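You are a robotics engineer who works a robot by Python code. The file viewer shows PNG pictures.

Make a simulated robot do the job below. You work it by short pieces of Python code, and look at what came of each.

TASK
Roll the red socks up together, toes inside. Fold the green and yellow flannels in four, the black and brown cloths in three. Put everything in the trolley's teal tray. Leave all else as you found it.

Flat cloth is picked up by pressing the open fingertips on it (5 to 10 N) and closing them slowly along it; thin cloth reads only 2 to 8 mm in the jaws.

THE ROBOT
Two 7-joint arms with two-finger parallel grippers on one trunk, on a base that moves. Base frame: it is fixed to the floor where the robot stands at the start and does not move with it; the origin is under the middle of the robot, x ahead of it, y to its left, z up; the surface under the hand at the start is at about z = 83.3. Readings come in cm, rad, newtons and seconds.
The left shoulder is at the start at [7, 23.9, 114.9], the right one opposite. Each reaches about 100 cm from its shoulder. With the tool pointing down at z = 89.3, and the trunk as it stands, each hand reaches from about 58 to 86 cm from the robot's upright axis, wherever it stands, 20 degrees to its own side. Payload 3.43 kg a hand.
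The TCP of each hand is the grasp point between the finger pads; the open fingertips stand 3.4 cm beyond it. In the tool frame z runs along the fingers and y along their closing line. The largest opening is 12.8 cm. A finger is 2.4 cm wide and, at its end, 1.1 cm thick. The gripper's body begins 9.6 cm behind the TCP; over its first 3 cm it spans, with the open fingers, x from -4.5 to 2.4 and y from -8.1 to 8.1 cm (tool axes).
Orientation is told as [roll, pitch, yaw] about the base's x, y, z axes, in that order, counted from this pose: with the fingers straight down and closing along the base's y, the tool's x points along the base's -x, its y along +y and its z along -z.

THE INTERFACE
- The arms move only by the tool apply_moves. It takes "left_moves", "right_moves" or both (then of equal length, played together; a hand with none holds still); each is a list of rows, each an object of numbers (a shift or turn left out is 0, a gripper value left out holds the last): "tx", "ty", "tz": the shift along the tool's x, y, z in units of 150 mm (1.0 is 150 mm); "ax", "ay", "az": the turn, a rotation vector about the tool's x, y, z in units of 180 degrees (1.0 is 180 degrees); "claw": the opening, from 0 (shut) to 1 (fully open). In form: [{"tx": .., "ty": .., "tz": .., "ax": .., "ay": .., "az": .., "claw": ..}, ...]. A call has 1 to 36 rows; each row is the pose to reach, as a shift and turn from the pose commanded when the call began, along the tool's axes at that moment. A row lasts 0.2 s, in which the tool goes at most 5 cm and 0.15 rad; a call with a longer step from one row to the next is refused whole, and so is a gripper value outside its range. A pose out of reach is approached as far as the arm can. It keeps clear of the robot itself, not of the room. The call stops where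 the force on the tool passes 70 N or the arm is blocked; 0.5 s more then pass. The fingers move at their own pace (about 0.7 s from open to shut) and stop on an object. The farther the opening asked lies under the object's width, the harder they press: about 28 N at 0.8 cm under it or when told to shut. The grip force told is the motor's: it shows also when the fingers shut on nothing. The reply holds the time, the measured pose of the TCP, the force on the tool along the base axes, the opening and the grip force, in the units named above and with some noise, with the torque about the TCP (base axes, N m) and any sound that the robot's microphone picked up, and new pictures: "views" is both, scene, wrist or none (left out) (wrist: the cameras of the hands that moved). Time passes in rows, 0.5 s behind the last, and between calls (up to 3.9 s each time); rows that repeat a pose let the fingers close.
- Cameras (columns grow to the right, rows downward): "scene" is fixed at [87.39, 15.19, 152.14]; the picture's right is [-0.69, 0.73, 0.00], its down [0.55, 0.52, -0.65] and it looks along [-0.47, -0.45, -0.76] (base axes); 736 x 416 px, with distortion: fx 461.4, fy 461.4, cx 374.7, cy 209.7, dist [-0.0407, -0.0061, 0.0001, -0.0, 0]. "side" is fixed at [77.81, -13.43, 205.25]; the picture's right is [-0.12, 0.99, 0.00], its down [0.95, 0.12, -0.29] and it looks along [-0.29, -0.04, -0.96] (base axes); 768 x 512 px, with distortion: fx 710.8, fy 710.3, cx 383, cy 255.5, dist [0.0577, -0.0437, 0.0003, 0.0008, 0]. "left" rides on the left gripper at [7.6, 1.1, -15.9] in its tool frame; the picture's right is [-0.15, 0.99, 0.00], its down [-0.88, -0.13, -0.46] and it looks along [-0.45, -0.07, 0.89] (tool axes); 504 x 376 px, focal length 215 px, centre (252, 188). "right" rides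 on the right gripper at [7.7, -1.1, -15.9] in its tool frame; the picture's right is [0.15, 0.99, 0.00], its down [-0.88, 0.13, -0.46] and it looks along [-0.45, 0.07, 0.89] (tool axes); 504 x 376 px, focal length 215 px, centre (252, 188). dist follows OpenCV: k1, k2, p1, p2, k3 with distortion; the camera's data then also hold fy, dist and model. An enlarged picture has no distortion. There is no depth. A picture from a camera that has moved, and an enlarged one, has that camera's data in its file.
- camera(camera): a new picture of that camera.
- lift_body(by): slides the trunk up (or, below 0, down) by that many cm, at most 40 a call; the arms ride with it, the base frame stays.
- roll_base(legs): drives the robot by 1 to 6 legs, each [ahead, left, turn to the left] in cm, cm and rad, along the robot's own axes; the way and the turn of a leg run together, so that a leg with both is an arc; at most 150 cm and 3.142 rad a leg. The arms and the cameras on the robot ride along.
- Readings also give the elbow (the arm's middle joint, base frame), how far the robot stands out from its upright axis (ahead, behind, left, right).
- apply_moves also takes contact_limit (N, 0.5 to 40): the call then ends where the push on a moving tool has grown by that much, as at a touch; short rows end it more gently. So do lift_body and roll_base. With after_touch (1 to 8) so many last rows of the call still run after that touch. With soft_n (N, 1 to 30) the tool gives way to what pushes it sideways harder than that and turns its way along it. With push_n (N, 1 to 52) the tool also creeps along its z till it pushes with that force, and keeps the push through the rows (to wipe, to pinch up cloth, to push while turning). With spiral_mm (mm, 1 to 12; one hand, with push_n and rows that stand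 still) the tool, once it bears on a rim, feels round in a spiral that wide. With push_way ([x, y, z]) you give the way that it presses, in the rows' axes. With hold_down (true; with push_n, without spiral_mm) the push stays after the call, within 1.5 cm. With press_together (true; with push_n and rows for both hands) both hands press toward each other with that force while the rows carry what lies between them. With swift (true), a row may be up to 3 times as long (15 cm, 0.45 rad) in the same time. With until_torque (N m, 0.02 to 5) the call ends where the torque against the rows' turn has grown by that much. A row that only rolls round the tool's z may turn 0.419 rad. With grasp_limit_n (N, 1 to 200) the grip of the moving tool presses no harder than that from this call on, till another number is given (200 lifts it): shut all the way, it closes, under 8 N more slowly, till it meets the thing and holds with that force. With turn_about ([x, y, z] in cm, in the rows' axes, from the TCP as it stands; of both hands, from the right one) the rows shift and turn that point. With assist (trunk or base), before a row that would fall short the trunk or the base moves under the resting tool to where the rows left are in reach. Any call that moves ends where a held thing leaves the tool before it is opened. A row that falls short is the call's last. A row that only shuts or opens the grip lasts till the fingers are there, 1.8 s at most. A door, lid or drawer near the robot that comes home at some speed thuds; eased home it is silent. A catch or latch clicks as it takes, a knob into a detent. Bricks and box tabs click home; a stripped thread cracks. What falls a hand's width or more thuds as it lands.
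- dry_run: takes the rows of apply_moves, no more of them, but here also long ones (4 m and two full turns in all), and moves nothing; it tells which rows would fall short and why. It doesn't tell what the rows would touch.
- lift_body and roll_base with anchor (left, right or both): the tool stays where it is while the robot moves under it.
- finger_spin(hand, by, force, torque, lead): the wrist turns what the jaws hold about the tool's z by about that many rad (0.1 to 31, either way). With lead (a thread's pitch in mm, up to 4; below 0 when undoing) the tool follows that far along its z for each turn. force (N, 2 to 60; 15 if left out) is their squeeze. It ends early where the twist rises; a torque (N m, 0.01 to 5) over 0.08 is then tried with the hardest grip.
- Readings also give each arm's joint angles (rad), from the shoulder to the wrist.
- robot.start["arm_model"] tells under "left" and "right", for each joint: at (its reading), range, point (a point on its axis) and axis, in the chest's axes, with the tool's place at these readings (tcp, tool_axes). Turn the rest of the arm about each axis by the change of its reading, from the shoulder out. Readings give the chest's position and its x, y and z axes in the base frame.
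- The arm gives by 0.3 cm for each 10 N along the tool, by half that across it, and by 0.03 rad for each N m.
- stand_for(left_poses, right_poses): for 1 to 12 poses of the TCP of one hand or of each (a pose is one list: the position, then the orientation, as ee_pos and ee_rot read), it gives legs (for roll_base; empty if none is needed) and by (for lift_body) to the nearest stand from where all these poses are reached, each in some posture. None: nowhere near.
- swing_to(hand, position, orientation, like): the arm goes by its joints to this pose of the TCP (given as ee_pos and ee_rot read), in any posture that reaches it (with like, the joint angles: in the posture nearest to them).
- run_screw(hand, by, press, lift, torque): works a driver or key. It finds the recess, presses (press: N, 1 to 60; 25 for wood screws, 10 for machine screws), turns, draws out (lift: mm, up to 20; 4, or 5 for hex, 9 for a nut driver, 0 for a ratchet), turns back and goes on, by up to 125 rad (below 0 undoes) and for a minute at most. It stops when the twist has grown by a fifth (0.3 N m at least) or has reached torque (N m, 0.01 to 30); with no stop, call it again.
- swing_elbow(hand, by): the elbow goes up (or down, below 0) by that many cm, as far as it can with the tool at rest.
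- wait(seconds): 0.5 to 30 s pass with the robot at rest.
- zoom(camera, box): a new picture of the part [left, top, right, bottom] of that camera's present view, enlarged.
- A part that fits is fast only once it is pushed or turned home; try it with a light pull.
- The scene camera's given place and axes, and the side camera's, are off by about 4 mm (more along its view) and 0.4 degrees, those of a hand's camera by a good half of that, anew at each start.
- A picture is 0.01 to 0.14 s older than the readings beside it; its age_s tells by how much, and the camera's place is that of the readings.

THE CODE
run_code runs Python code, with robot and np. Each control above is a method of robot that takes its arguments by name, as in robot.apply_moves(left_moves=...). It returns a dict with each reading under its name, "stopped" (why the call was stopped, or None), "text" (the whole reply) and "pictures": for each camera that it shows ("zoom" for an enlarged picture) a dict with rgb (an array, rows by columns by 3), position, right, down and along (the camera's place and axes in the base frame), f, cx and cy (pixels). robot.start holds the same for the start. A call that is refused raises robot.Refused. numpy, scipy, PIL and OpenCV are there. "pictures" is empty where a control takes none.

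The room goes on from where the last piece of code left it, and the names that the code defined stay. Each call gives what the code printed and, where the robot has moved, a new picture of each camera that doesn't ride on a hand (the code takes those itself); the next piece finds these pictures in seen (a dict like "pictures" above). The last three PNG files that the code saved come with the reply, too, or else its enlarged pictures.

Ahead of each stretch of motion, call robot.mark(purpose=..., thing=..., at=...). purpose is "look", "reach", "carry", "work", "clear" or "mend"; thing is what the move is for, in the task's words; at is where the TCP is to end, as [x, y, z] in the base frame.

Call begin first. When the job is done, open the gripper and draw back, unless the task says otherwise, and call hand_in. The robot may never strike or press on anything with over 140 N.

Request:
begin()

```text
The code runs in /workdir/runs/start0.
time: 0.0
left_ee_pos: [51.97, -5.04, 101.08]
left_ee_rot: [0.0, 0.002, -0.002]
left_ft_force: [0.0, 0.0, 0.0]
left_torque: [0.0, 0.0, 0.0]
left_gripper_width: 12.8
left_grip_force: 0.1
left_joint angles: [1.66, 0.182, -1.405, 1.77, -1.45, 1.728, -1.538]
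left_elbow: [49.5, 28.5, 119.2]
right_ee_pos: [38.08, -41.28, 101.31]
right_ee_rot: [0.0, 0.0, 0.0]
right_ft_force: [0.0, 0.0, 0.0]
right_torque: [0.0, 0.0, 0.0]
right_gripper_width: 12.8
right_grip_force: 0.1
right_joint angles: [2.077, 1.424, -1.77, 2.347, -1.309, 1.733, -2.204]
right_elbow: [15.5, -65.91, 118.8]
trunk travel left (down, up): [-62.9, 31.1]
robot x, y, heading: [0.28, 0.11, -0.002]
stands out: [59.0, 30.0, 34.0, 74.0]
chest position: [0.39, -0.22, 114.83]
chest axes: [[1.0, 0.0, -0.0034], [0.0, 1.0, 0.0019], [0.0034, -0.0019, 1.0]]
at 0 s; pictures: scene, side
```

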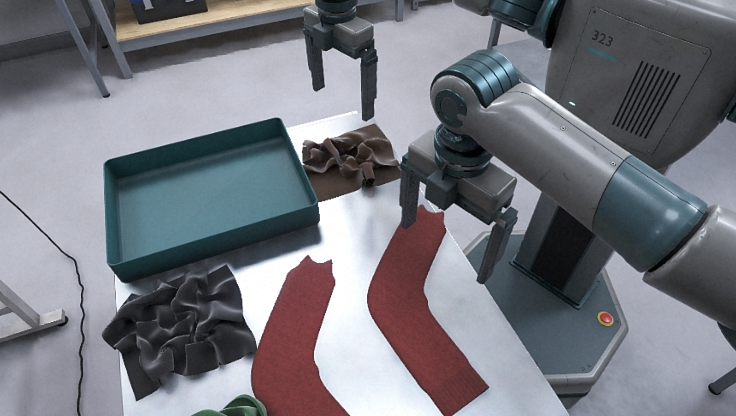

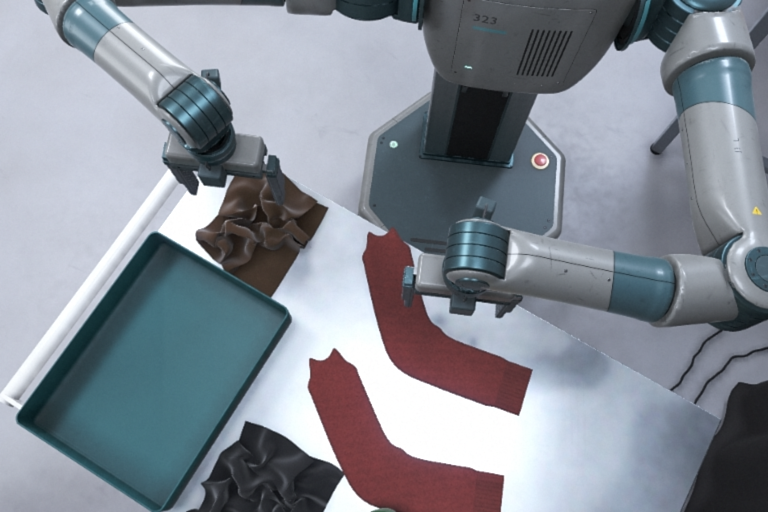

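```python
from PIL import Image
import json
print(robot.start.keys())
print(robot.start['arm_model'])
P={}
for c in ['scene','side','left','right']:
    r=robot.camera(camera=c)
    P[c]=r['pictures'][c]
    print(c,{k:v for k,v in P[c].items() if k!='rgb'})
Image.fromarray(P['left']['rgb']).resize((1008,752),Image.LANCZOS).save('l.png')
Image.fromarray(P['right']['rgb']).resize((1008,752),Image.LANCZOS).save('r.png')
print(r['text'])
```

```text
dict_keys(['stopped', 'text', 'time', 'left_ee_pos', 'left_ee_rot', 'left_ft_force', 'left_torque', 'left_gripper_width', 'left_grip_force', 'left_joint angles', 'left_elbow', 'right_ee_pos', 'right_ee_rot', 'right_ft_force', 'right_torque', 'right_gripper_width', 'right_grip_force', 'right_joint angles', 'right_elbow', 'trunk travel left (down, up)', 'robot x, y, heading', 'stands out', 'chest position', 'chest axes', 'pictures', 'arm_model'])
{'left': {'at': [1.65928, 0.18082, -1.40586, 1.76976, -1.45037, 1.72753, -1.53729], 'range': [[-1.15192, 2.96706], [-0.40143, 2.56563], [-2.56563, 2.56563], [0.03491, 2.51327], [-2.86234, 2.86234], [-2.00713, 2.00713], [-3.00197, 3.00197]], 'point': [[6.61, 16.55, 0.03], [6.61, 24.16, 0.01], [19.2, 26.47, 1.17], [49.1, 28.7, 4.46], [51.96, 18.03, 6.59], [51.15, -4.55, 10.26], [51.18, -4.57, 4.76]], 'axis': [[0.0, -1.0, 0.0019], [-0.0918, 0.0019, 0.9958], [-0.9796, -0.18, -0.0899], [0.1199, -0.1634, -0.9792], [0.0353, 0.9864, -0.1603], [0.9994, -0.0348, 0.0055], [-0.0053, 0.0045, 1.0]], 'slides': [False, False, False, False, False, False, False], 'tcp': [51.28, -4.66, -13.34], 'tool_axes': [[-1.0, 0.0013, -0.0054], [0.0013, 1.0, -0.0045], [0.0053, -0.0045, -1.0]]}, 'right': {'at': [2.07624, 1.42506, -1.76941, 2.34817, -1.3097, 1.73241, -2.20365], 'range': [[-1.15192, 2.96706], [-0.40143,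 2.56563], [-2.56563, 2.56563], [0.03491, 2.51327], [-2.86234, 2.86234], [-2.00713, 2.00713], [-3.00197, 3.00197]], 'point': [[6.61, -16.11, 0.09], [6.61, -23.73, 0.1], [8.24, -36.44, 1.04], [15.12, -65.64, 4.2], [23.86, -59.04, 6.81], [37.21, -40.82, 10.53], [37.25, -40.84, 5.03]], 'axis': [[0.0, -1.0, 0.0019], [0.4872, -0.0017, -0.8733], [0.1269, -0.9893, 0.0727], [-0.3072, 0.0305, 0.9512], [0.5832, 0.7959, 0.1628], [-0.8058, 0.5921, -0.0077], [0.0074, -0.003, -1.0]], 'slides': [False, False, False, False, False, False, False], 'tcp': [37.38, -40.9, -13.07], 'tool_axes': [[-1.0, 0.0008, -0.0074], [0.0008, 1.0, -0.003], [0.0074, -0.003, -1.0]]}}
scene {'position': array([ 87.39,  15.19, 152.14]), 'right': array([-0.6887,  0.7251,  0.    ]), 'down': array([ 0.548 ,  0.5204, -0.6549]), 'along': array([-0.4749, -0.451 , -0.7557]), 'f': 461.4, 'cx': 374.7, 'cy': 209.7, 'fy': 461.4, 'dist': array([-0.0407, -0.0061,  0.0001, -0.    ,  0.    ]), 'model': 'radial', 'age_s': 0.062}
side {'position': array([ 77.81, -13.43, 205.25]), 'right': array([-0.1249,  0.9922,  0.    ]), 'down': array([ 0.9498,  0.1195, -0.2891]), 'along': array([-0.2869, -0.0361, -0.9573]), 'f': 710.8, 'cx': 383.0, 'cy': 255.5, 'fy': 710.3, 'dist': array([ 0.0577, -0.0437,  0.0003,  0.0008,  0.    ]), 'model': 'radial', 'age_s': 0.065}
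left {'position': array([ 44.34,  -3.85, 117.03]), 'right': array([ 1.481e-01,  9.889e-01, -3.000e-04]), 'down': array([ 0.8809, -0.1317,  0.4545]), 'along': array([ 0.4495, -0.0676, -0.8908]), 'f': 214.7, 'cx': 252.0, 'cy': 188.0, 'age_s': 0.031}
right {'position': array([ 30.42, -42.39, 117.23]), 'right': array([-0.1451,  0.9894,  0.0011]), 'down': array([0.8805, 0.1285, 0.4564]), 'along': array([ 0.4514,  0.0673, -0.8898]), 'f': 214.7, 'cx': 252.0, 'cy': 188.0, 'age_s': 0.036}
taken
at 0 s; pictures: l.png, r.png
```

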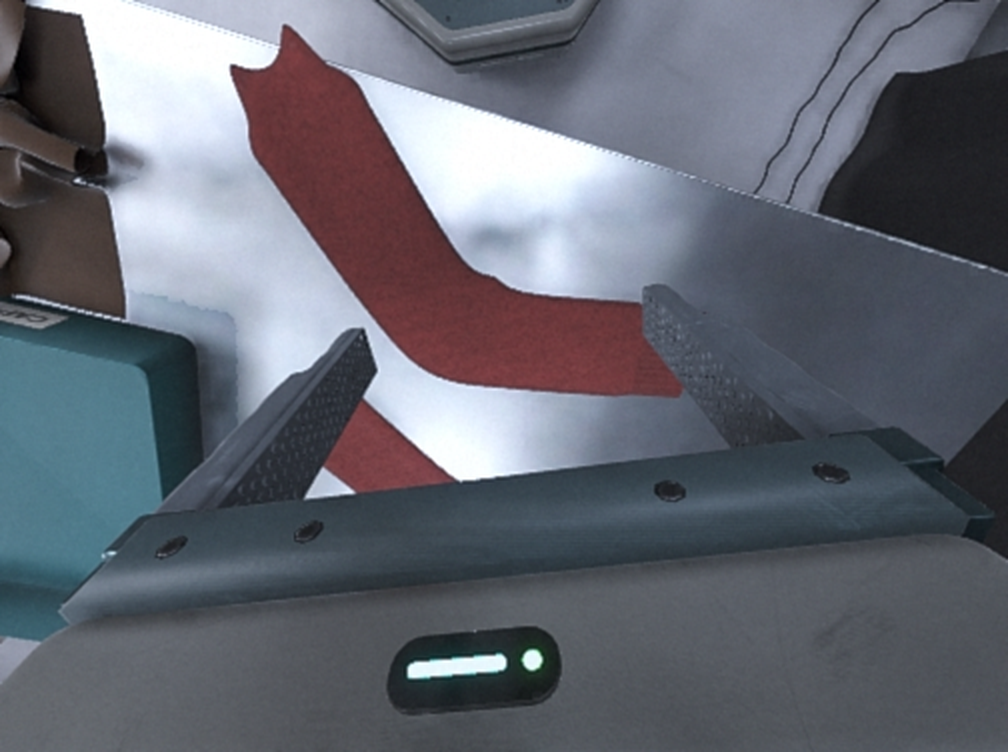

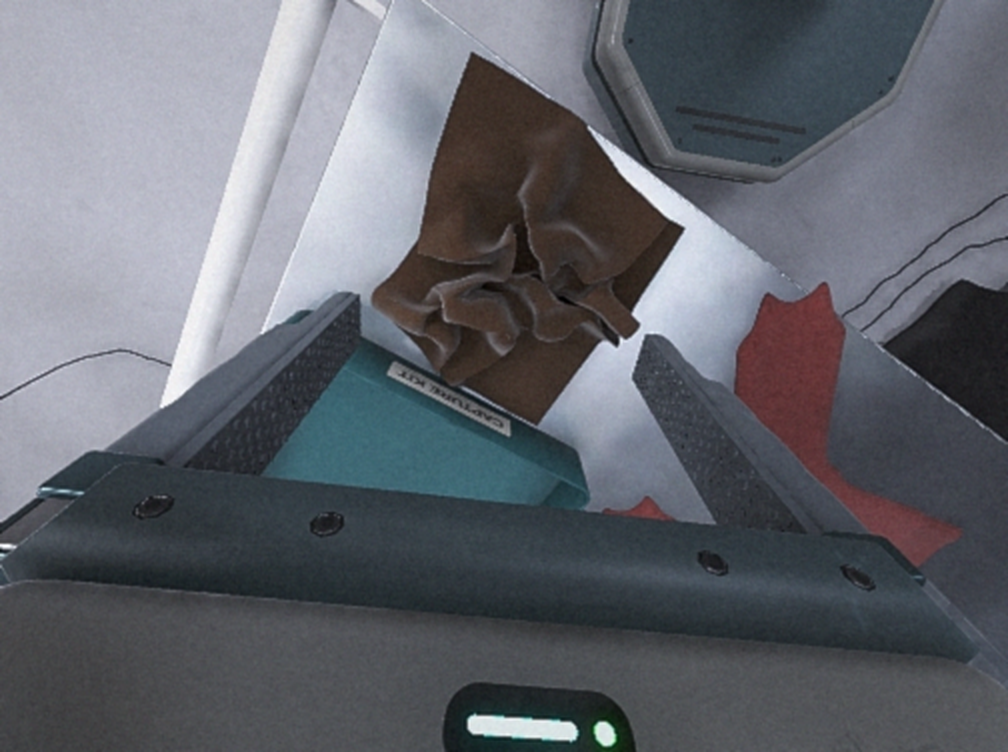

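```python
import cv2
from scipy.spatial.transform import Rotation as Rot
ZT=83.3
def proj(p,X):
    X=np.asarray(X,float); d=X-p['position']
    x=d@p['right']; y=d@p['down']; z=d@p['along']
    x=x/z;y=y/z
    if p.get('dist') is not None:
        k1,k2,p1,p2,k3=p['dist']; r2=x*x+y*y
        r2c=np.minimum(r2,1.6)
        s=1+k1*r2c+k2*r2c**2+k3*r2c**3
        x,y=x*s+2*p1*x*y+p2*(r2+2*x*x), y*s+p1*(r2+2*y*y)+2*p2*x*y
    u=p['cx']+p['f']*x; v=p['cy']+p.get('fy',p['f'])*y
    u=np.where(z>0,u,-1e4)
    return np.stack([u,v],-1)
def ray(p,u,v):
    x=(u-p['cx'])/p['f']; y=(v-p['cy'])/p.get('fy',p['f'])
    if p.get('dist') is not None:
        q=cv2.undistortPoints(np.array([[[x,y]]],float),np.eye(3),np.array(p['dist'],float))[0,0]; x,y=q
    d=p['along']+x*p['right']+y*p['down']; return d/np.linalg.norm(d)
def unp(p,u,v,z=ZT):
    d=ray(p,u,v); return p['position']+d*(z-p['position'][2])/d[2]
def tri(obs):
    A=np.zeros((3,3));b=np.zeros(3)
    for p,u,v in obs:
        d=ray(p,u,v);M=np.eye(3)-np.outer(d,d);A+=M;b+=M@p['position']
    X=np.linalg.solve(A,b)
    return X,[np.linalg.norm(np.cross(X-p['position'],ray(p,u,v))) for p,u,v in obs]
def topview(p,x0=10,x1=120,y0=-90,y1=60,s=7,z=ZT,grid=10):
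    # picture: right = +y, down = +x (like side camera)
    ys=y0+(np.arange(int((y1-y0)*s))+.5)/s; xs=x0+(np.arange(int((x1-x0)*s))+.5)/s
    Y,X=np.meshgrid(ys,xs); uv=proj(p,np.stack([X,Y,np.full_like(X,z)],-1)).astype(np.float32)
    im=cv2.remap(p['rgb'],uv[...,0],uv[...,1],cv2.INTER_CUBIC)
    if grid:
        ov=im.copy()
        for x in np.arange(np.ceil(x0/grid)*grid,x1,grid):
            cv2.line(ov,(0,int((x-x0)*s)),(im.shape[1],int((x-x0)*s)),(255,255,0),1)
        for y in np.arange(np.ceil(y0/grid)*grid,y1,grid):
            cv2.line(ov,(int((y-y0)*s),0),(int((y-y0)*s),im.shape[0]),(255,255,0),1)
        im=cv2.addWeighted(ov,.35,im,.65,0)
        for x in np.arange(np.ceil(x0/grid)*grid,x1,grid):
            cv2.putText(im,'%d'%x,(2,int((x-x0)*s)-2),0,.45,(255,80,0),1,cv2.LINE_AA)
        for y in np.arange(np.ceil(y0/grid)*grid,y1,grid):
            cv2.putText(im,'%d'%y,(int((y-y0)*s)+2,14),0,.45,(255,80,0),1,cv2.LINE_AA)
    return im
def save(im,n): Image.fromarray(im).save(n)
save(topview(P['side']),'a.png'); save(topview(P['scene']),'b.png')
z=robot.zoom(camera='scene',box=[100,316,400,416]); save(z['pictures']['zoom']['rgb'],'c.png')
print(z['pictures']['zoom']['rgb'].shape,{k:v for k,v in z['pictures']['zoom'].items() if k!='rgb'})
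```

```text
(416, 736, 3) {'position': array([ 87.39,  15.19, 152.14]), 'right': array([-0.6887,  0.7251,  0.    ]), 'down': array([ 0.548 ,  0.5204, -0.6549]), 'along': array([-0.4749, -0.451 , -0.7557]), 'f': 1104.6, 'cx': 674.9, 'cy': -118.7, 'age_s': 0.062}
at 0 s; pictures: a.png, b.png, c.png
```

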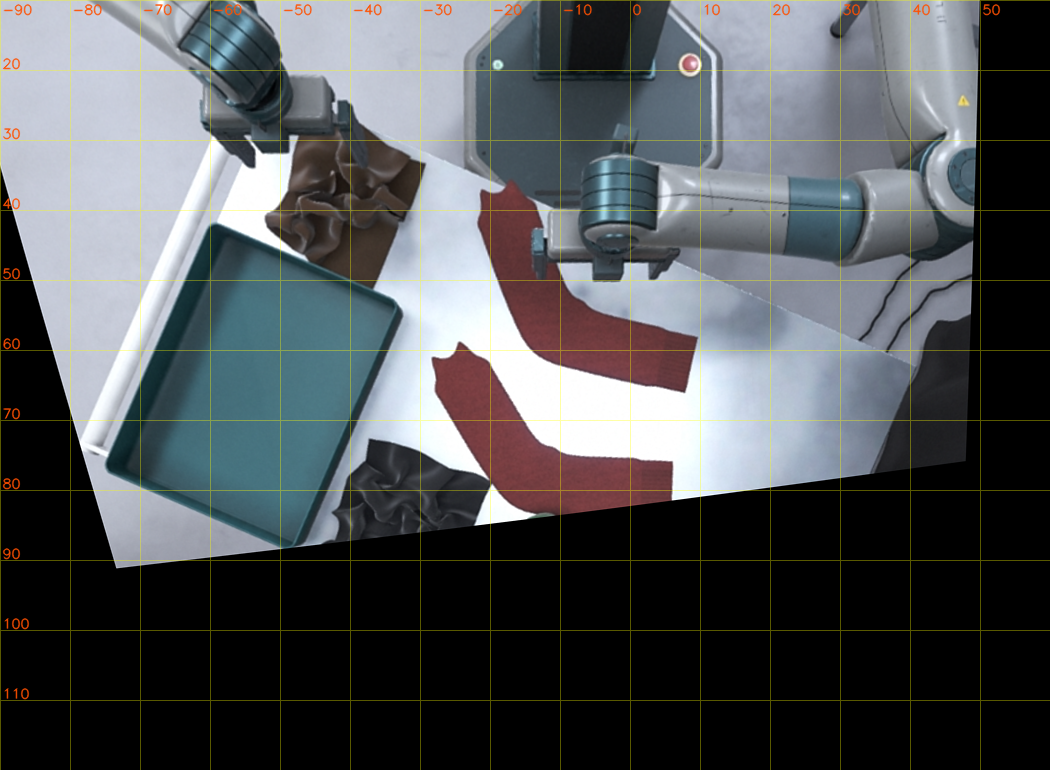

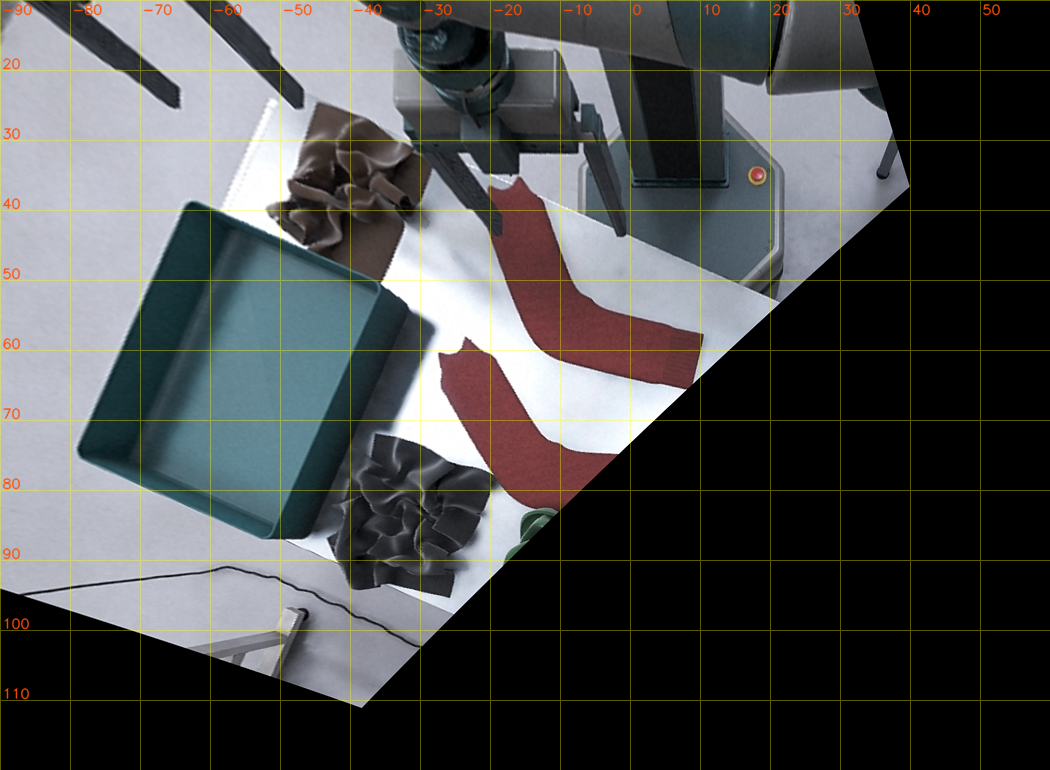

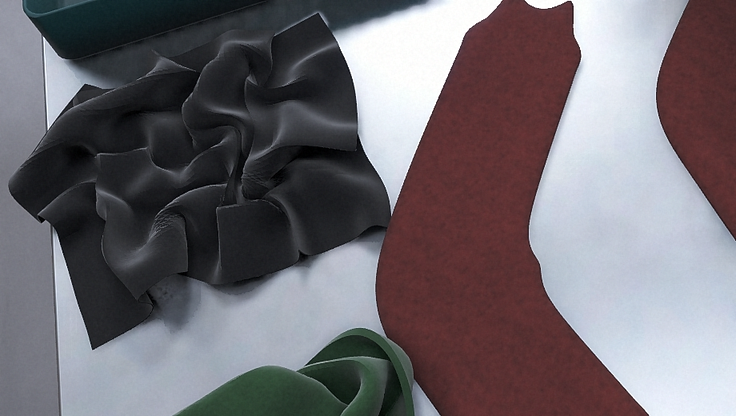

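```python
def zoom(c,box,n=None):
    z=robot.zoom(camera=c,box=[int(b) for b in box])['pictures']['zoom']
    if n: save(z['rgb'],n)
    return z
z1=zoom('side',[180,160,360,300],'a.png'); z2=zoom('side',[280,210,560,512],'b.png'); z3=zoom('side',[600,330,768,512],'c.png')
```

```text
at 0 s; pictures: a.png, b.png, c.png
```

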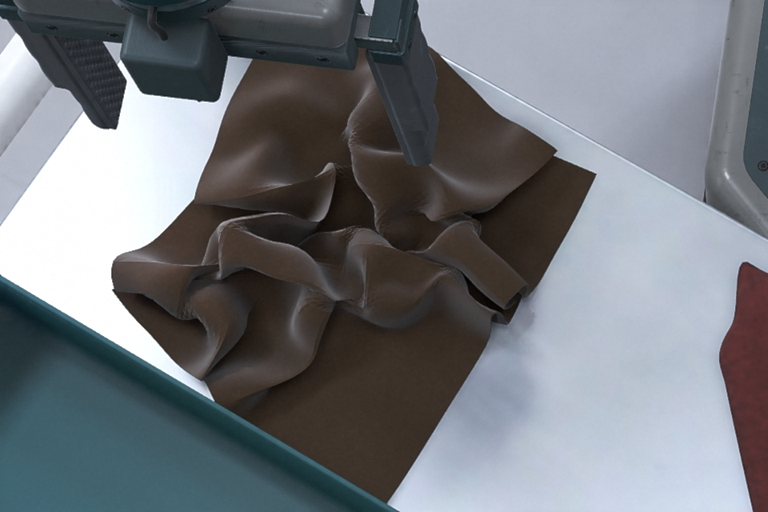

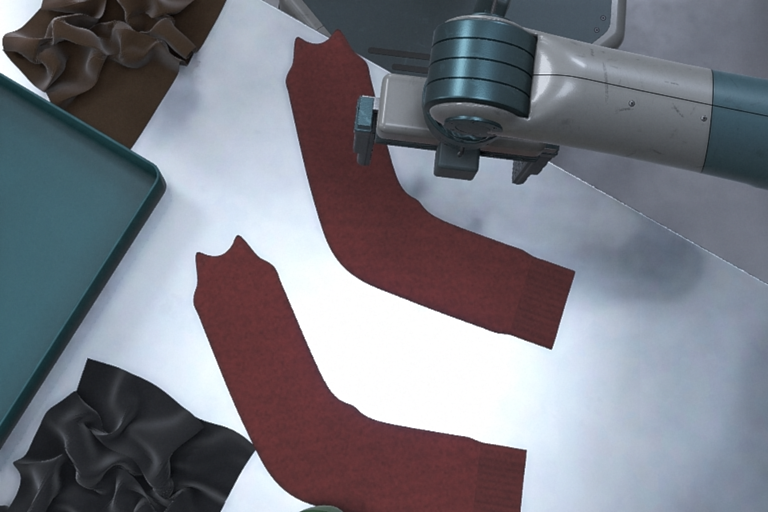

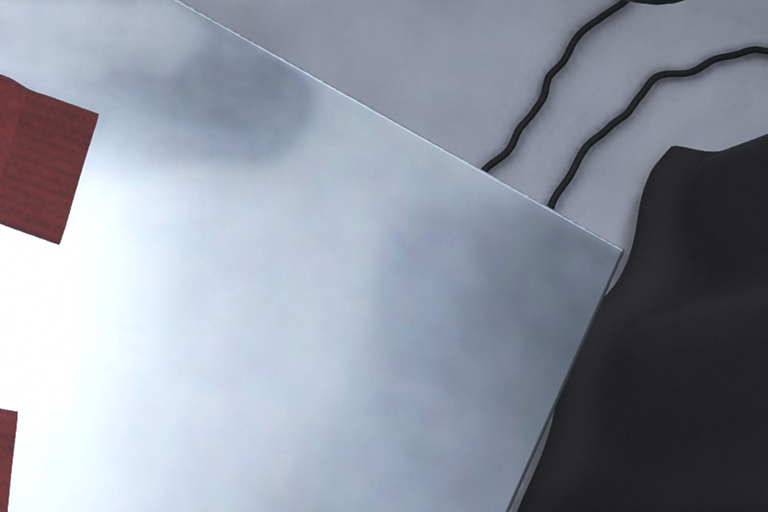

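```python
np.set_printoptions(precision=2,suppress=True,linewidth=160)
e1=unp(z3,178,0); e2=unp(z3,622,251); e3=unp(z3,510,511); e0=unp(z1,445,57)
print(e0,e1,e2,e3)
d=e2-e0; print('edge ang',np.degrees(np.arctan2(d[0],d[1])))
TH=-np.arctan2(d[0],d[1])
U=np.array([np.cos(TH),np.sin(TH),0]); W=np.array([-np.sin(TH),np.cos(TH),0])
def T2B(u,w,z=ZT): return u*U+w*W+np.array([0,0,z])
def B2T(X): X=np.asarray(X); return np.array([X@U,X@W,X[2]])
print([B2T(e) for e in (e0,e1,e2,e3)])
print('far edge',B2T(unp(P['scene'],124,415)),B2T(unp(P['scene'],115,280)))
print('right edge',B2T(unp(P['right'],197,0)),B2T(unp(P['right'],133,164)))
# tray rim corners
for a,b in [((104,162),(16,416)),((280,119),(156,232)),((319,208),(291,316))]:
    X,e=tri([(P['scene'],*a),(P['side'],*b)]); print('tray',B2T(X),e)
# table height from sock corners
for a,b in [((490,388),(532,369)),((445,415),(520,415)),((307,255),(335,348)),((331,260),(309,358))]:
    pass
zs=zoom('scene',[240,180,520,416],'a.png')
def topT(p,u0=30,u1=110,w0=-50,w1=75,s=8,z=ZT,grid=10,gain=1.0):
    # trolley frame, right = +w, down = +u
    ws=w0+(np.arange(int((w1-w0)*s))+.5)/s; us=u0+(np.arange(int((u1-u0)*s))+.5)/s
    Wg,Ug=np.meshgrid(ws,us); X=Ug[...,None]*U+Wg[...,None]*W+np.array([0,0,z])
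    uv=proj(p,X).astype(np.float32)
    im=cv2.remap(p['rgb'],uv[...,0],uv[...,1],cv2.INTER_CUBIC)
    if gain!=1: im=(255*(im/255.)**(1/gain)).astype(np.uint8)
    if grid:
        ov=im.copy()
        gu=np.arange(np.ceil(u0/grid)*grid,u1,grid); gw=np.arange(np.ceil(w0/grid)*grid,w1,grid)
        for x in gu: cv2.line(ov,(0,int((x-u0)*s)),(im.shape[1],int((x-u0)*s)),(0,200,255),1)
        for y in gw: cv2.line(ov,(int((y-w0)*s),0),(int((y-w0)*s),im.shape[0]),(0,200,255),1)
        im=cv2.addWeighted(ov,.35,im,.65,0)
        for x in gu: cv2.putText(im,'%d'%x,(2,int((x-u0)*s)-2),0,.45,(255,80,0),1,cv2.LINE_AA)
        for y in gw: cv2.putText(im,'%d'%y,(int((y-w0)*s)+2,14),0,.45,(255,80,0),1,cv2.LINE_AA)
    return im
save(topT(P['side']),'b.png'); save(topT(P['scene']),'c.png')
```

```text
[ 28.13 -37.61  83.3 ] [50.66 14.13 83.3 ] [62.42 40.95 83.3 ] [77.82 34.48 83.3 ]
edge ang 23.579094038557642
[array([ 40.82, -23.22,  83.3 ]), array([40.78, 33.22, 83.3 ]), array([40.82, 62.5 , 83.3 ]), array([57.53, 62.73, 83.3 ])]
far edge [99.57 16.04 83.3 ] [99.49 -8.8  83.3 ]
right edge [ 41.17 -36.86  83.3 ] [ 66.3 -36.8  83.3]
tray [ 98.9  -35.99  87.95] [np.float64(0.2604750450505266), np.float64(0.2604750450505228)]
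tray [ 62.04 -35.28  87.89] [np.float64(0.6439224957629439), np.float64(0.6439224957629314)]
tray [62.41 -7.16 87.52] [np.float64(0.797764179776282), np.float64(0.7977641797762756)]
at 0 s; pictures: a.png, b.png, c.png
```

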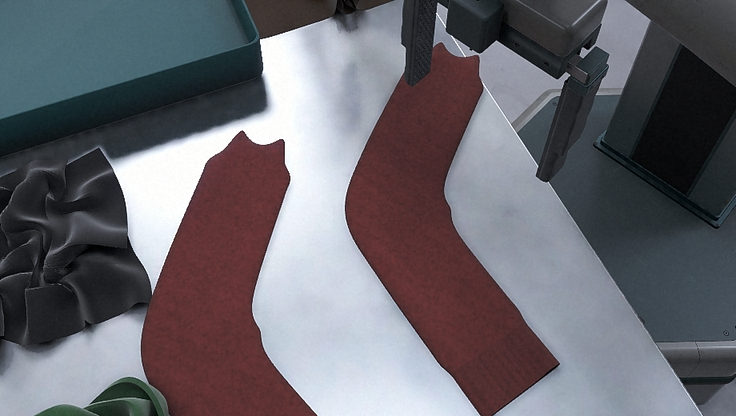

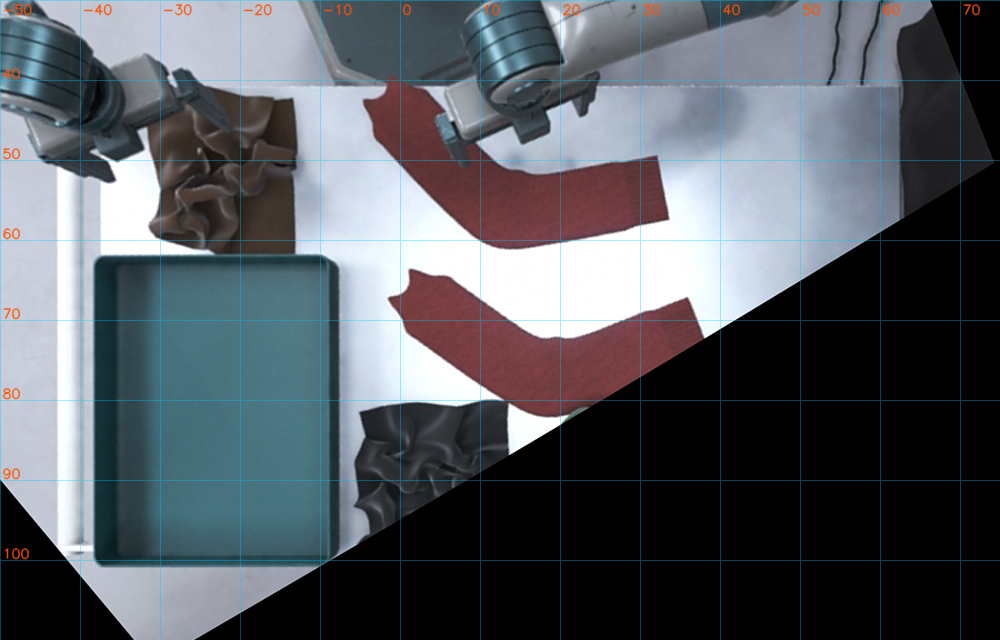

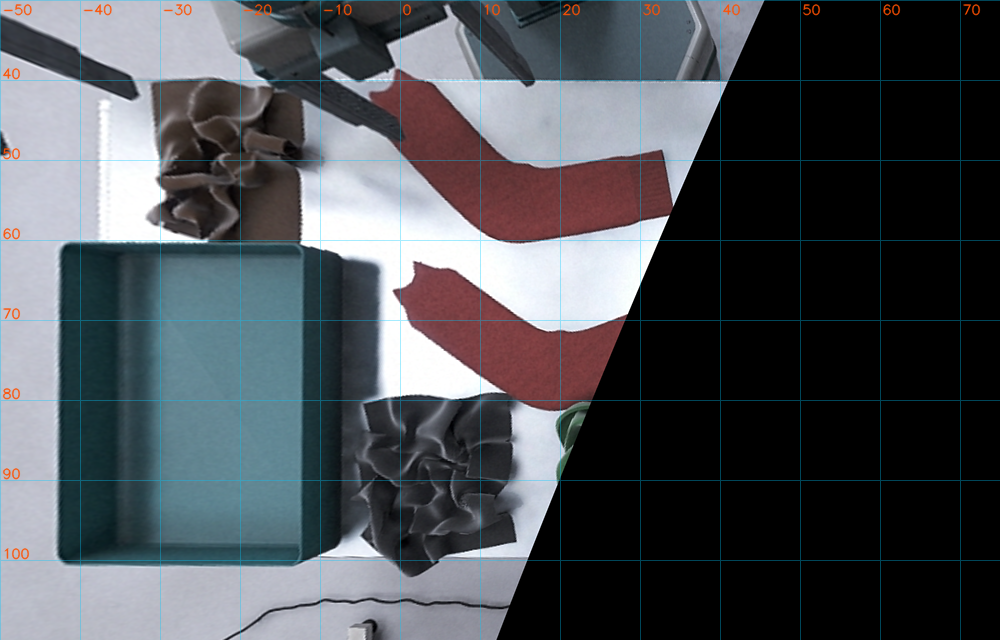

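```python
R0=np.diag([-1.,1,-1])
def rpy2R(r): return Rot.from_euler('xyz',r).as_matrix()@R0
def R2rpy(R): return Rot.from_matrix(R@R0.T).as_euler('xyz')
S=dict(robot.start)
def upd(r):
    for k,v in r.items():
        if k not in('pictures',): S[k]=v
    return r
def pose(h): return np.array(S[h+'_ee_pos'],float),rpy2R(S[h+'_ee_rot'])
def row(p0,Ra,p,R,claw=None):
    t=Ra.T@(p-p0)/15; a=Rot.from_matrix(Ra.T@R).as_rotvec()/np.pi
    d=dict(tx=t[0],ty=t[1],tz=t[2],ax=a[0],ay=a[1],az=a[2])
    if claw is not None: d['claw']=claw
    return {k:float(v) for k,v in d.items()}
AM=robot.start['arm_model']
def fk(h,q,full=False):
    m=AM[h]; R=np.eye(3); t=np.zeros(3); pts=[];axs=[]
    for i in range(7):
        a=np.array(m['axis'][i]);a=a/np.linalg.norm(a); p=np.array(m['point'][i])
        pts.append(R@p+t); axs.append(R@a)
        Ri=Rot.from_rotvec(a*(q[i]-m['at'][i])).as_matrix()
        t=R@(p-Ri@p)+t; R=R@Ri
    P_=R@np.array(m['tcp'])+t; Rt=R@np.array(m['tool_axes']).T
    return (P_,Rt,np.array(pts),np.array(axs)) if full else (P_,Rt)
for h in ['left','right']:
    p,R,pts,axs=fk(h,AM[h]['at'],True); print(h,p,np.linalg.norm(pts[3]-pts[1]),np.linalg.norm(pts[5]-pts[3]),np.linalg.norm(p-pts[5]))
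p0,Ra=pose('right')
for tgt in [(37,-16,87),(45,-16,87),(50,-10,87),(60,-14,87),(80,-14,87),(86,-14,87),(45,5,87)]:
    r=robot.dry_run(right_moves=[row(p0,Ra,np.array(tgt,float),R0)])
    print(tgt,r['text'])
print(r.keys())
```

```text
left [ 51.28  -4.66 -13.34] 42.96293984354423 33.81427213470668 23.60061439878208
right [ 37.38 -40.9  -13.07] 42.96135705491622 33.82409496202374 23.600747869506172
(37, -16, 87) right hand would fall short: row 1 (row 1: joint 4 at its end (1 is at the shoulder); short by 14.6 cm and 0.0 rad; another posture of the arm reaches the last pose; with assist the robot looks for a place from which the rows are in reach)
(45, -16, 87) every row is in reach
(50, -10, 87) right hand would fall short: row 1 (row 1: the arm would meet the other arm; short by 7.2 cm and 0.0 rad; the last pose is in reach with the trunk moved by 20.0 cm; with assist the robot looks for a place from which the rows are in reach)
(60, -14, 87) every row is in reach
(80, -14, 87) every row is in reach
(86, -14, 87) right hand would fall short: row 1 (row 1: the arm is stretched; short by 3.2 cm and 0.0 rad; no clear posture reaches the last pose from here; it does with the base 10.0 cm ahead and 0.0 to the left; it does with the tool turned by [0.367, -0.367, 0.0] rad about the base axes; with assist the robot looks for a place from which the rows are in reach)
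(45, 5, 87) right hand would fall short: row 1 (row 1: the arm would meet the other arm; short by 14.5 cm and 0.0 rad; the last pose is in reach with the trunk moved by 5.0 cm; with assist the robot looks for a place from which the rows are in reach)
dict_keys(['stopped', 'text', 'right hand would fall short', 'pictures'])
at 0 s; pictures: scene, side
```

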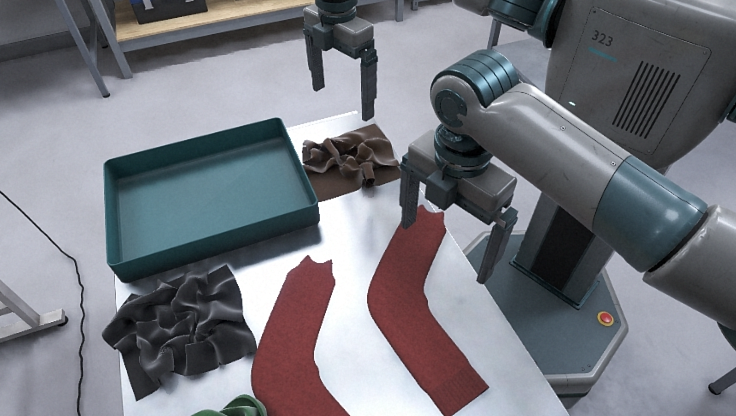

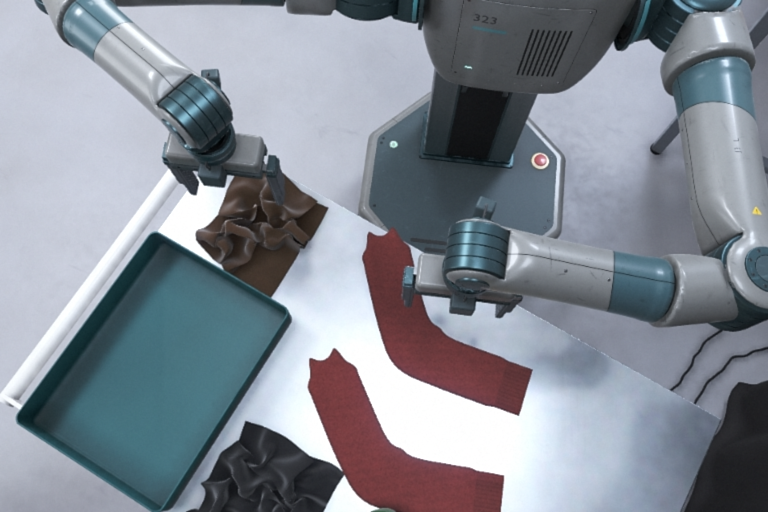

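```python
X,e=tri([(P['side'],540,160),(P['scene'],605,319)]); print('estop',X,e)
for z in (X[2]-3,X[2]-10,5):
    print(z,[unp(P['left'],u/2,v/2,z) for u,v in [(455,70),(580,35)]],[unp(P['right'],u/2,v/2,z) for u,v in [(660,175),(775,182),(590,70),(895,95)]])
```

```text
estop [-10.69  20.37  22.05] [np.float64(0.7317960635054331), np.float64(0.7317960635054396)]
19.04656888995482 [array([ 28.6 , -10.84,  19.05]), array([26.82, 12.75, 19.05])] [array([29.22, -9.76, 19.05]), array([27.02, 14.41, 19.05]), array([ 13.84, -28.34,  19.05]), array([ 9.18, 30.71, 19.05])]
12.04656888995482 [array([ 27.47, -11.33,  12.05]), array([25.57, 13.93, 12.05])] [array([29.14, -7.43, 12.05]), array([26.77, 18.46, 12.05]), array([ 12.66, -27.33,  12.05]), array([ 7.66, 35.92, 12.05])]
5 [array([ 26.34, -11.84,   5.  ]), array([24.31, 15.12,  5.  ])] [array([29.05, -5.09,  5.  ]), array([26.53, 22.54,  5.  ]), array([ 11.47, -26.33,   5.  ]), array([ 6.14, 41.17,  5.  ])]
at 0 s; pictures: none, as the robot has not moved
```

```python
def ori(yaw=0,ldir=0,lean=0):
    R=Rot.from_euler('z',TH+np.radians(yaw)).as_matrix()@R0
    if lean:
        a=np.radians(ldir); d=np.cos(a)*U+np.sin(a)*W
        R=Rot.from_rotvec(np.cross([0,0,1],d)*np.radians(lean)).as_matrix()@R
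    return R
def tcp_of(tip,R): return T2B(tip[0],tip[1],ZT+tip[2])-3.4*R[:,2]
def tipT(h):
    p,R=pose(h); t=B2T(p+3.4*R[:,2]); t[2]-=ZT; return t
def yawT(h):
    p,R=pose(h); y=R[:,1]; return np.degrees(np.arctan2(-(y@U),y@W))
def st():
    for h in('left','right'):
        print(h,'tip',tipT(h),'yaw %.0f'%yawT(h),'w',S[h+'_gripper_width'],'g',S[h+'_grip_force'],'F',S[h+'_ft_force'],'q',np.array(S[h+'_joint angles']))
def baseT():
    x,y,hd=S['robot x, y, heading']; b=B2T([x,y,0]); return b[0],b[1],np.degrees(hd-TH)
robot.mark(purpose='reach',thing='red socks',at=list(T2B(66,3,ZT+15)))
r=upd(robot.lift_body(by=18)); print(r['stopped'])
x,y,hd=S['robot x, y, heading']; tgt=T2B(5,14,0)
dl=Rot.from_euler('z',-hd).apply(tgt-np.array([x,y,0]))
print(dl,TH-hd)
# leg is an arc: body-frame velocity constant
a=TH-hd; Mx=np.array([[np.sin(a)/a,-(1-np.cos(a))/a],[(1-np.cos(a))/a,np.sin(a)/a]])
leg=np.linalg.solve(Mx,dl[:2]); print(leg)
r=upd(robot.roll_base(legs=[[float(leg[0]),float(leg[1]),float(a)]])); print(r['text']); print(baseT()); st()
```

```text
None
[ 9.88 10.74  0.  ] -0.4095328256101976
[ 7.54 12.61]
time: 4.3
left_ee_pos: [55.35, -14.69, 119.13]
left_ee_rot: [0.002, 0.002, -0.412]
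left_ft_force: [0.2, 0.5, -0.2]
left_torque: [-0.09, 0.04, -0.02]
left_gripper_width: 12.8
left_grip_force: 0.0
left_joint angles: [1.665, 0.178, -1.405, 1.768, -1.445, 1.73, -1.536]
left_elbow: [66.6, 17.1, 137.2]
right_ee_pos: [28.18, -42.37, 119.28]
right_ee_rot: [0.003, -0.002, -0.41]
right_ft_force: [-0.2, -0.1, -0.3]
right_torque: [0.01, -0.02, 0.0]
right_gripper_width: 12.8
right_grip_force: 0.1
right_joint angles: [2.1, 1.426, -1.787, 2.347, -1.302, 1.733, -2.206]
right_elbow: [-2.2, -55.8, 136.7]
trunk travel left (down, up): [-80.6, 13.4]
robot x, y, heading: [9.72, 10.8, -0.411]
stands out: [58.0, 30.0, 34.0, 74.0]
chest position: [10.04, 10.29, 132.58]
chest axes: [[0.9172, -0.3985, -0.0026], [0.3985, 0.9172, 0.0032], [0.0011, -0.0039, 1.0]]
(np.float64(4.588306850623956), np.float64(13.786436821910051), np.float64(0.03052865868080691))
left tip [56.6   8.68 32.43] yaw -0 w 12.8 g 0.0 F [0.2, 0.5, -0.2] q [ 1.67  0.18 -1.41  1.77 -1.45  1.73 -1.54]
right tip [ 42.78 -27.55  32.58] yaw 0 w 12.8 g 0.1 F [-0.2, -0.1, -0.3] q [ 2.1   1.43 -1.79  2.35 -1.3   1.73 -2.21]
at 4 s; pictures: scene, side
```

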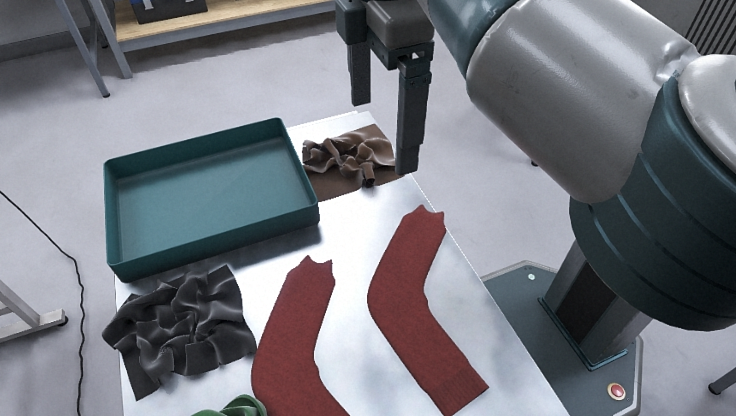

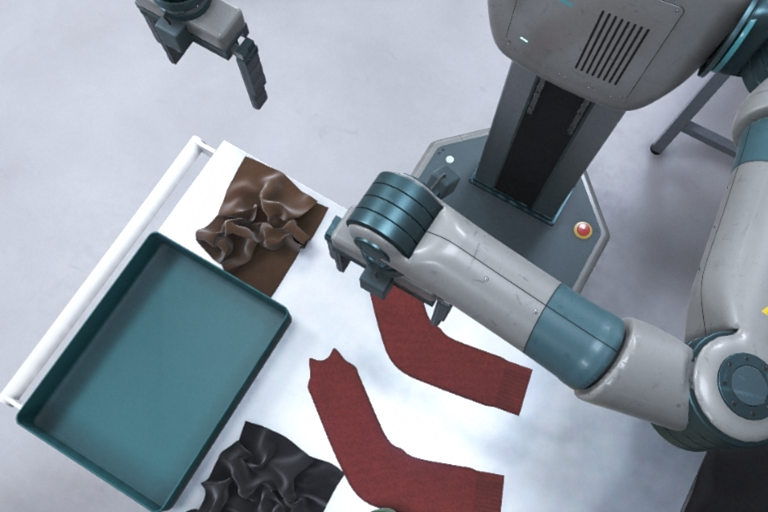

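```python
def cam(c): return robot.camera(camera=c)['pictures'][c]
L1=cam('left'); R1=cam('right')
def redmask(im):
    im=im.astype(float); return ((im[...,0]-0.5*(im[...,1]+im[...,2]))>22)&(im[...,0]>1.35*im[...,1])&(im[...,0]>1.3*im[...,2])
kw=dict(u0=35,u1=90,w0=-15,w1=50,s=12)
zs=zoom('side',[280,210,560,512]); zc=zoom('scene',[240,180,520,416])
ims=[topT(p,**kw,grid=5) for p in (L1,P['left'],zs,zc)]
save(np.vstack([np.hstack(ims[:2]),np.hstack(ims[2:])]),'a.png')
save(cv2.resize(np.hstack([L1['rgb'],R1['rgb']]),None,fx=1.5,fy=1.5,interpolation=cv2.INTER_CUBIC),'b.png')
```

```text
at 4 s; pictures: a.png, b.png
```

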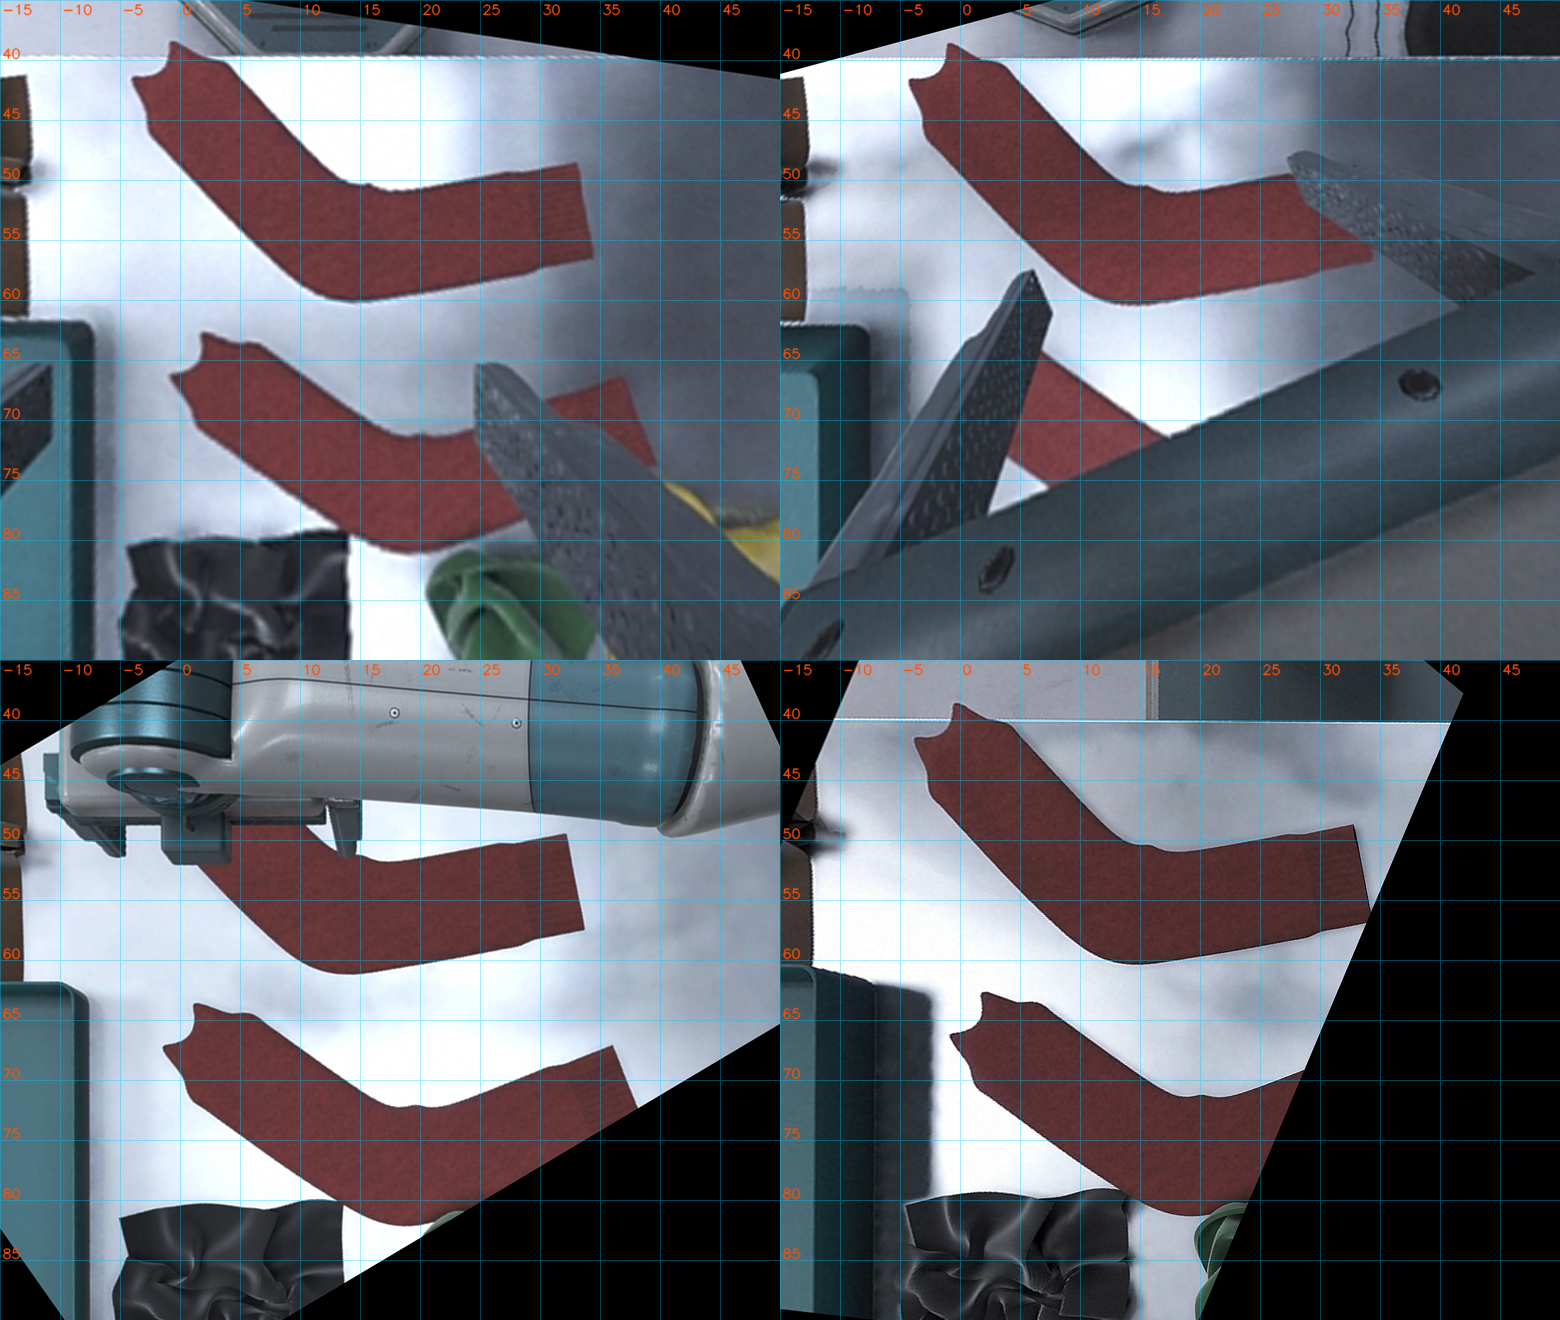

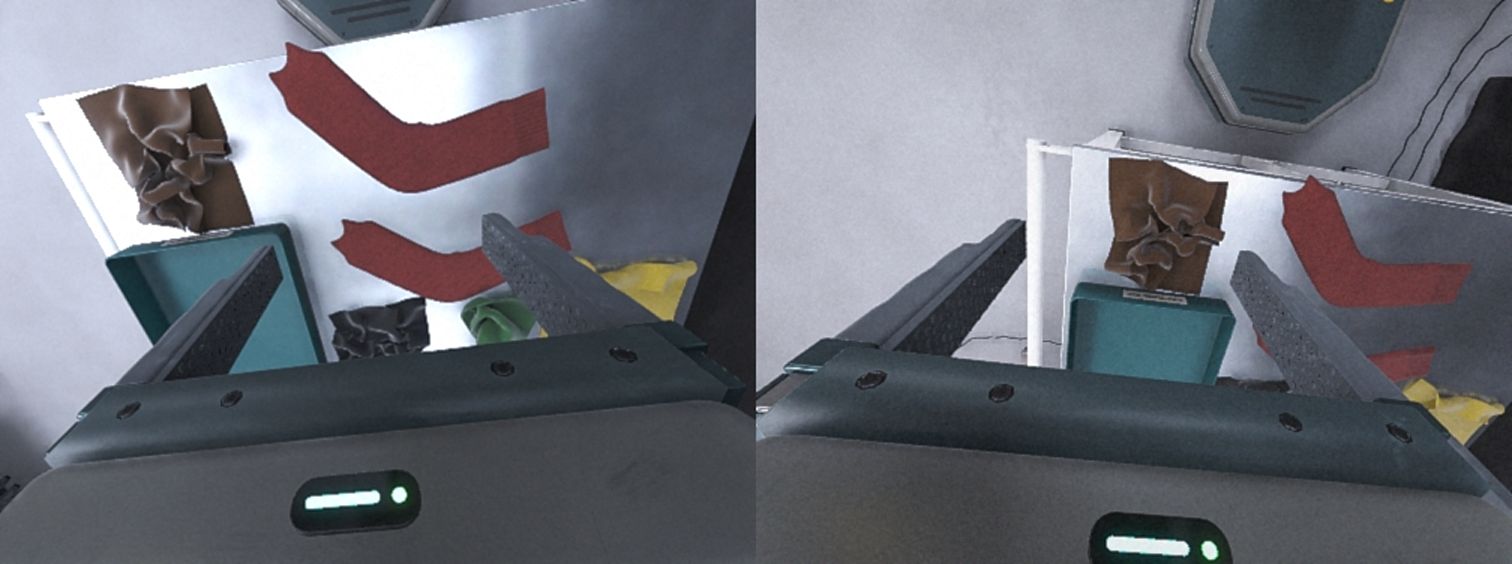

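```python
from scipy.interpolate import PchipInterpolator
from scipy.spatial.transform import Slerp
SIDEFIX=-(0.85*U-0.6*W)
def fix(c,p):
    p=dict(p)
    if c=='side': p['position']=p['position']+SIDEFIX
    return p
def cam(c): return fix(c,robot.camera(camera=c)['pictures'][c])
def zoom(c,box,n=None):
    z=fix(c,robot.zoom(camera=c,box=[int(b) for b in box])['pictures']['zoom'])
    if n: save(z['rgb'],n)
    return z
CL={'left':12.8,'right':12.8}
def plan(keys,v=4.0,wv=0.13,ease=True,nmin=2):
    # keys: {hand:[(tip,R,open),...]} -> {hand:[(tcp,R,open)]}
    n=len(next(iter(keys.values()))); D={}
    for h,ks in keys.items():
        p,R=pose(h); tips=[tipT(h)];Rs=[R];cs=[CL[h]]
        for k in ks:
            tips.append(np.array(k[0],float) if k[0] is not None else tips[-1]); Rs.append(k[1] if k[1] is not None else Rs[-1]); cs.append(k[2] if len(k)>2 and k[2] is not None else cs[-1])
        D[h]=(np.array(tips),Rs,np.array(cs))
    vs=np.broadcast_to(v,(n,))
    dur=[]
    for i in range(n):
        d=0.3
        for h,(t,Rs,cs) in D.items():
            d=max(d,np.linalg.norm(t[i+1]-t[i])/vs[i],Rot.from_matrix(Rs[i].T@Rs[i+1]).magnitude()/wv,abs(cs[i+1]-cs[i])/3.5)
        dur.append(d)
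    kn=np.r_[0,np.cumsum(dur)]; N=max(nmin,int(np.ceil(kn[-1]+(1.5 if ease else 0))))
    while True:
        if ease and N>=4:
            wgt=np.ones(N); wgt[0]=0.5; wgt[-1]=0.35; wgt[-2]=0.75
        else: wgt=np.ones(N)
        ts=np.minimum(np.cumsum(wgt)/wgt.sum()*kn[-1],kn[-1]); out={}; ok=True
        for h,(t,Rs,cs) in D.items():
            if n>1:
                sl=np.diff(t,axis=0)/np.diff(kn)[:,None]
                from scipy.interpolate import CubicHermiteSpline
                dv=PchipInterpolator(kn,t).derivative()(kn); dv[0]=sl[0]; dv[-1]=sl[-1]
                pp=CubicHermiteSpline(kn,t,dv)(ts)
            else: pp=t[0]+np.outer(ts/kn[-1],t[1]-t[0])
            RR=Slerp(kn,Rot.from_matrix(np.array(Rs)))(ts).as_matrix(); cc=np.interp(ts,kn,cs)
            out[h]=[(tcp_of(a,b),b,c) for a,b,c in zip(pp,RR,cc)]
            pv,Rv=pose(h)
            for a,b,c in out[h]:
                if np.linalg.norm(a-pv)>4.85 or Rot.from_matrix(Rv.T@b).magnitude()>0.146: ok=False
                pv,Rv=a,b
        if ok: return out
        N+=1
def rows_of(h,seq,base=None):
    p0,Ra=base or pose(h); return [row(p0,Ra,a,b,min(1,max(0,c/12.8))) for a,b,c in seq]
def dry(out):
    N=len(next(iter(out.values()))); idx=list(range(N)) if N<=36 else list(np.linspace(0,N-1,36).round().astype(int))
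    r=robot.dry_run(**{h+'_moves':rows_of(h,[s[i] for i in idx]) for h,s in out.items()})
    return r['text']
def run(out,check=True,**kw):
    if check:
        t=dry(out)
        if 'fall short' in t: raise RuntimeError('DRY: '+t)
    N=len(next(iter(out.values()))); k=int(np.ceil(N/36)); b=np.linspace(0,N,k+1).round().astype(int)
    for i in range(k):
        r=upd(robot.apply_moves(**{h+'_moves':rows_of(h,s[b[i]:b[i+1]]) for h,s in out.items()},**kw))
        for h,s in out.items(): CL[h]=s[b[i+1]-1][2]
        extra=[l for l in r['text'].split('\n') if not l.startswith(('time','left_','right_','trunk travel','robot x','stands out','chest'))]
        if extra: print('  >>',extra)
        if r['stopped']:
            print('STOPPED',r['stopped'])
            if 'contact_limit' not in kw: raise RuntimeError('stopped')
            return r
    return r
def go(L=None,R=None,v=4.0,wv=0.13,ease=True,test=False,check=True,**kw):
    keys={}
    if L: keys['left']=L
    if R: keys['right']=R
    out=plan(keys,v,wv,ease)
    if test: print(len(next(iter(out.values()))),dry(out)); return out
    return run(out,check,**kw)
def mark(p,thing,tip): robot.mark(purpose=p,thing=thing,at=[float(a) for a in T2B(tip[0],tip[1],ZT+tip[2]+3.4)])
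mark('reach','red socks',(66.95,4.15,0))
go(L=[((69.5,32,14),ori(18),4.5),((71.35,35.2,5),ori(21),3.6)],R=[((64,0,15),ori(-30),4.5),((66.95,4.15,5),ori(-34),3.6)])
st()
L1=cam('left'); R1=cam('right')
save(cv2.resize(np.hstack([L1['rgb'],R1['rgb']]),None,fx=1.5,fy=1.5,interpolation=cv2.INTER_CUBIC),'b.png')
save(np.hstack([topT(L1,58,82,24,48,s=25,grid=2),topT(R1,56,80,-8,16,s=25,grid=2)]),'a.png')
```

```text
>> ["left joints allow a turn about the tool's z of: [1.047, -5.236]", "right joints allow a turn about the tool's z of: [4.363, -1.571]"]
left tip [71.39 35.43  4.97] yaw 21 w 3.62 g 0.0 F [-0.5, 0.2, -0.2] q [ 1.29  0.59 -1.57  1.47 -1.79  1.39 -1.89]
right tip [66.96  4.32  5.07] yaw -34 w 3.62 g 0.1 F [-0.3, 0.0, 0.2] q [ 1.51  0.39 -1.94  1.57 -1.64  1.18 -1.33]
at 9 s; pictures: scene, side, b.png, a.png
```

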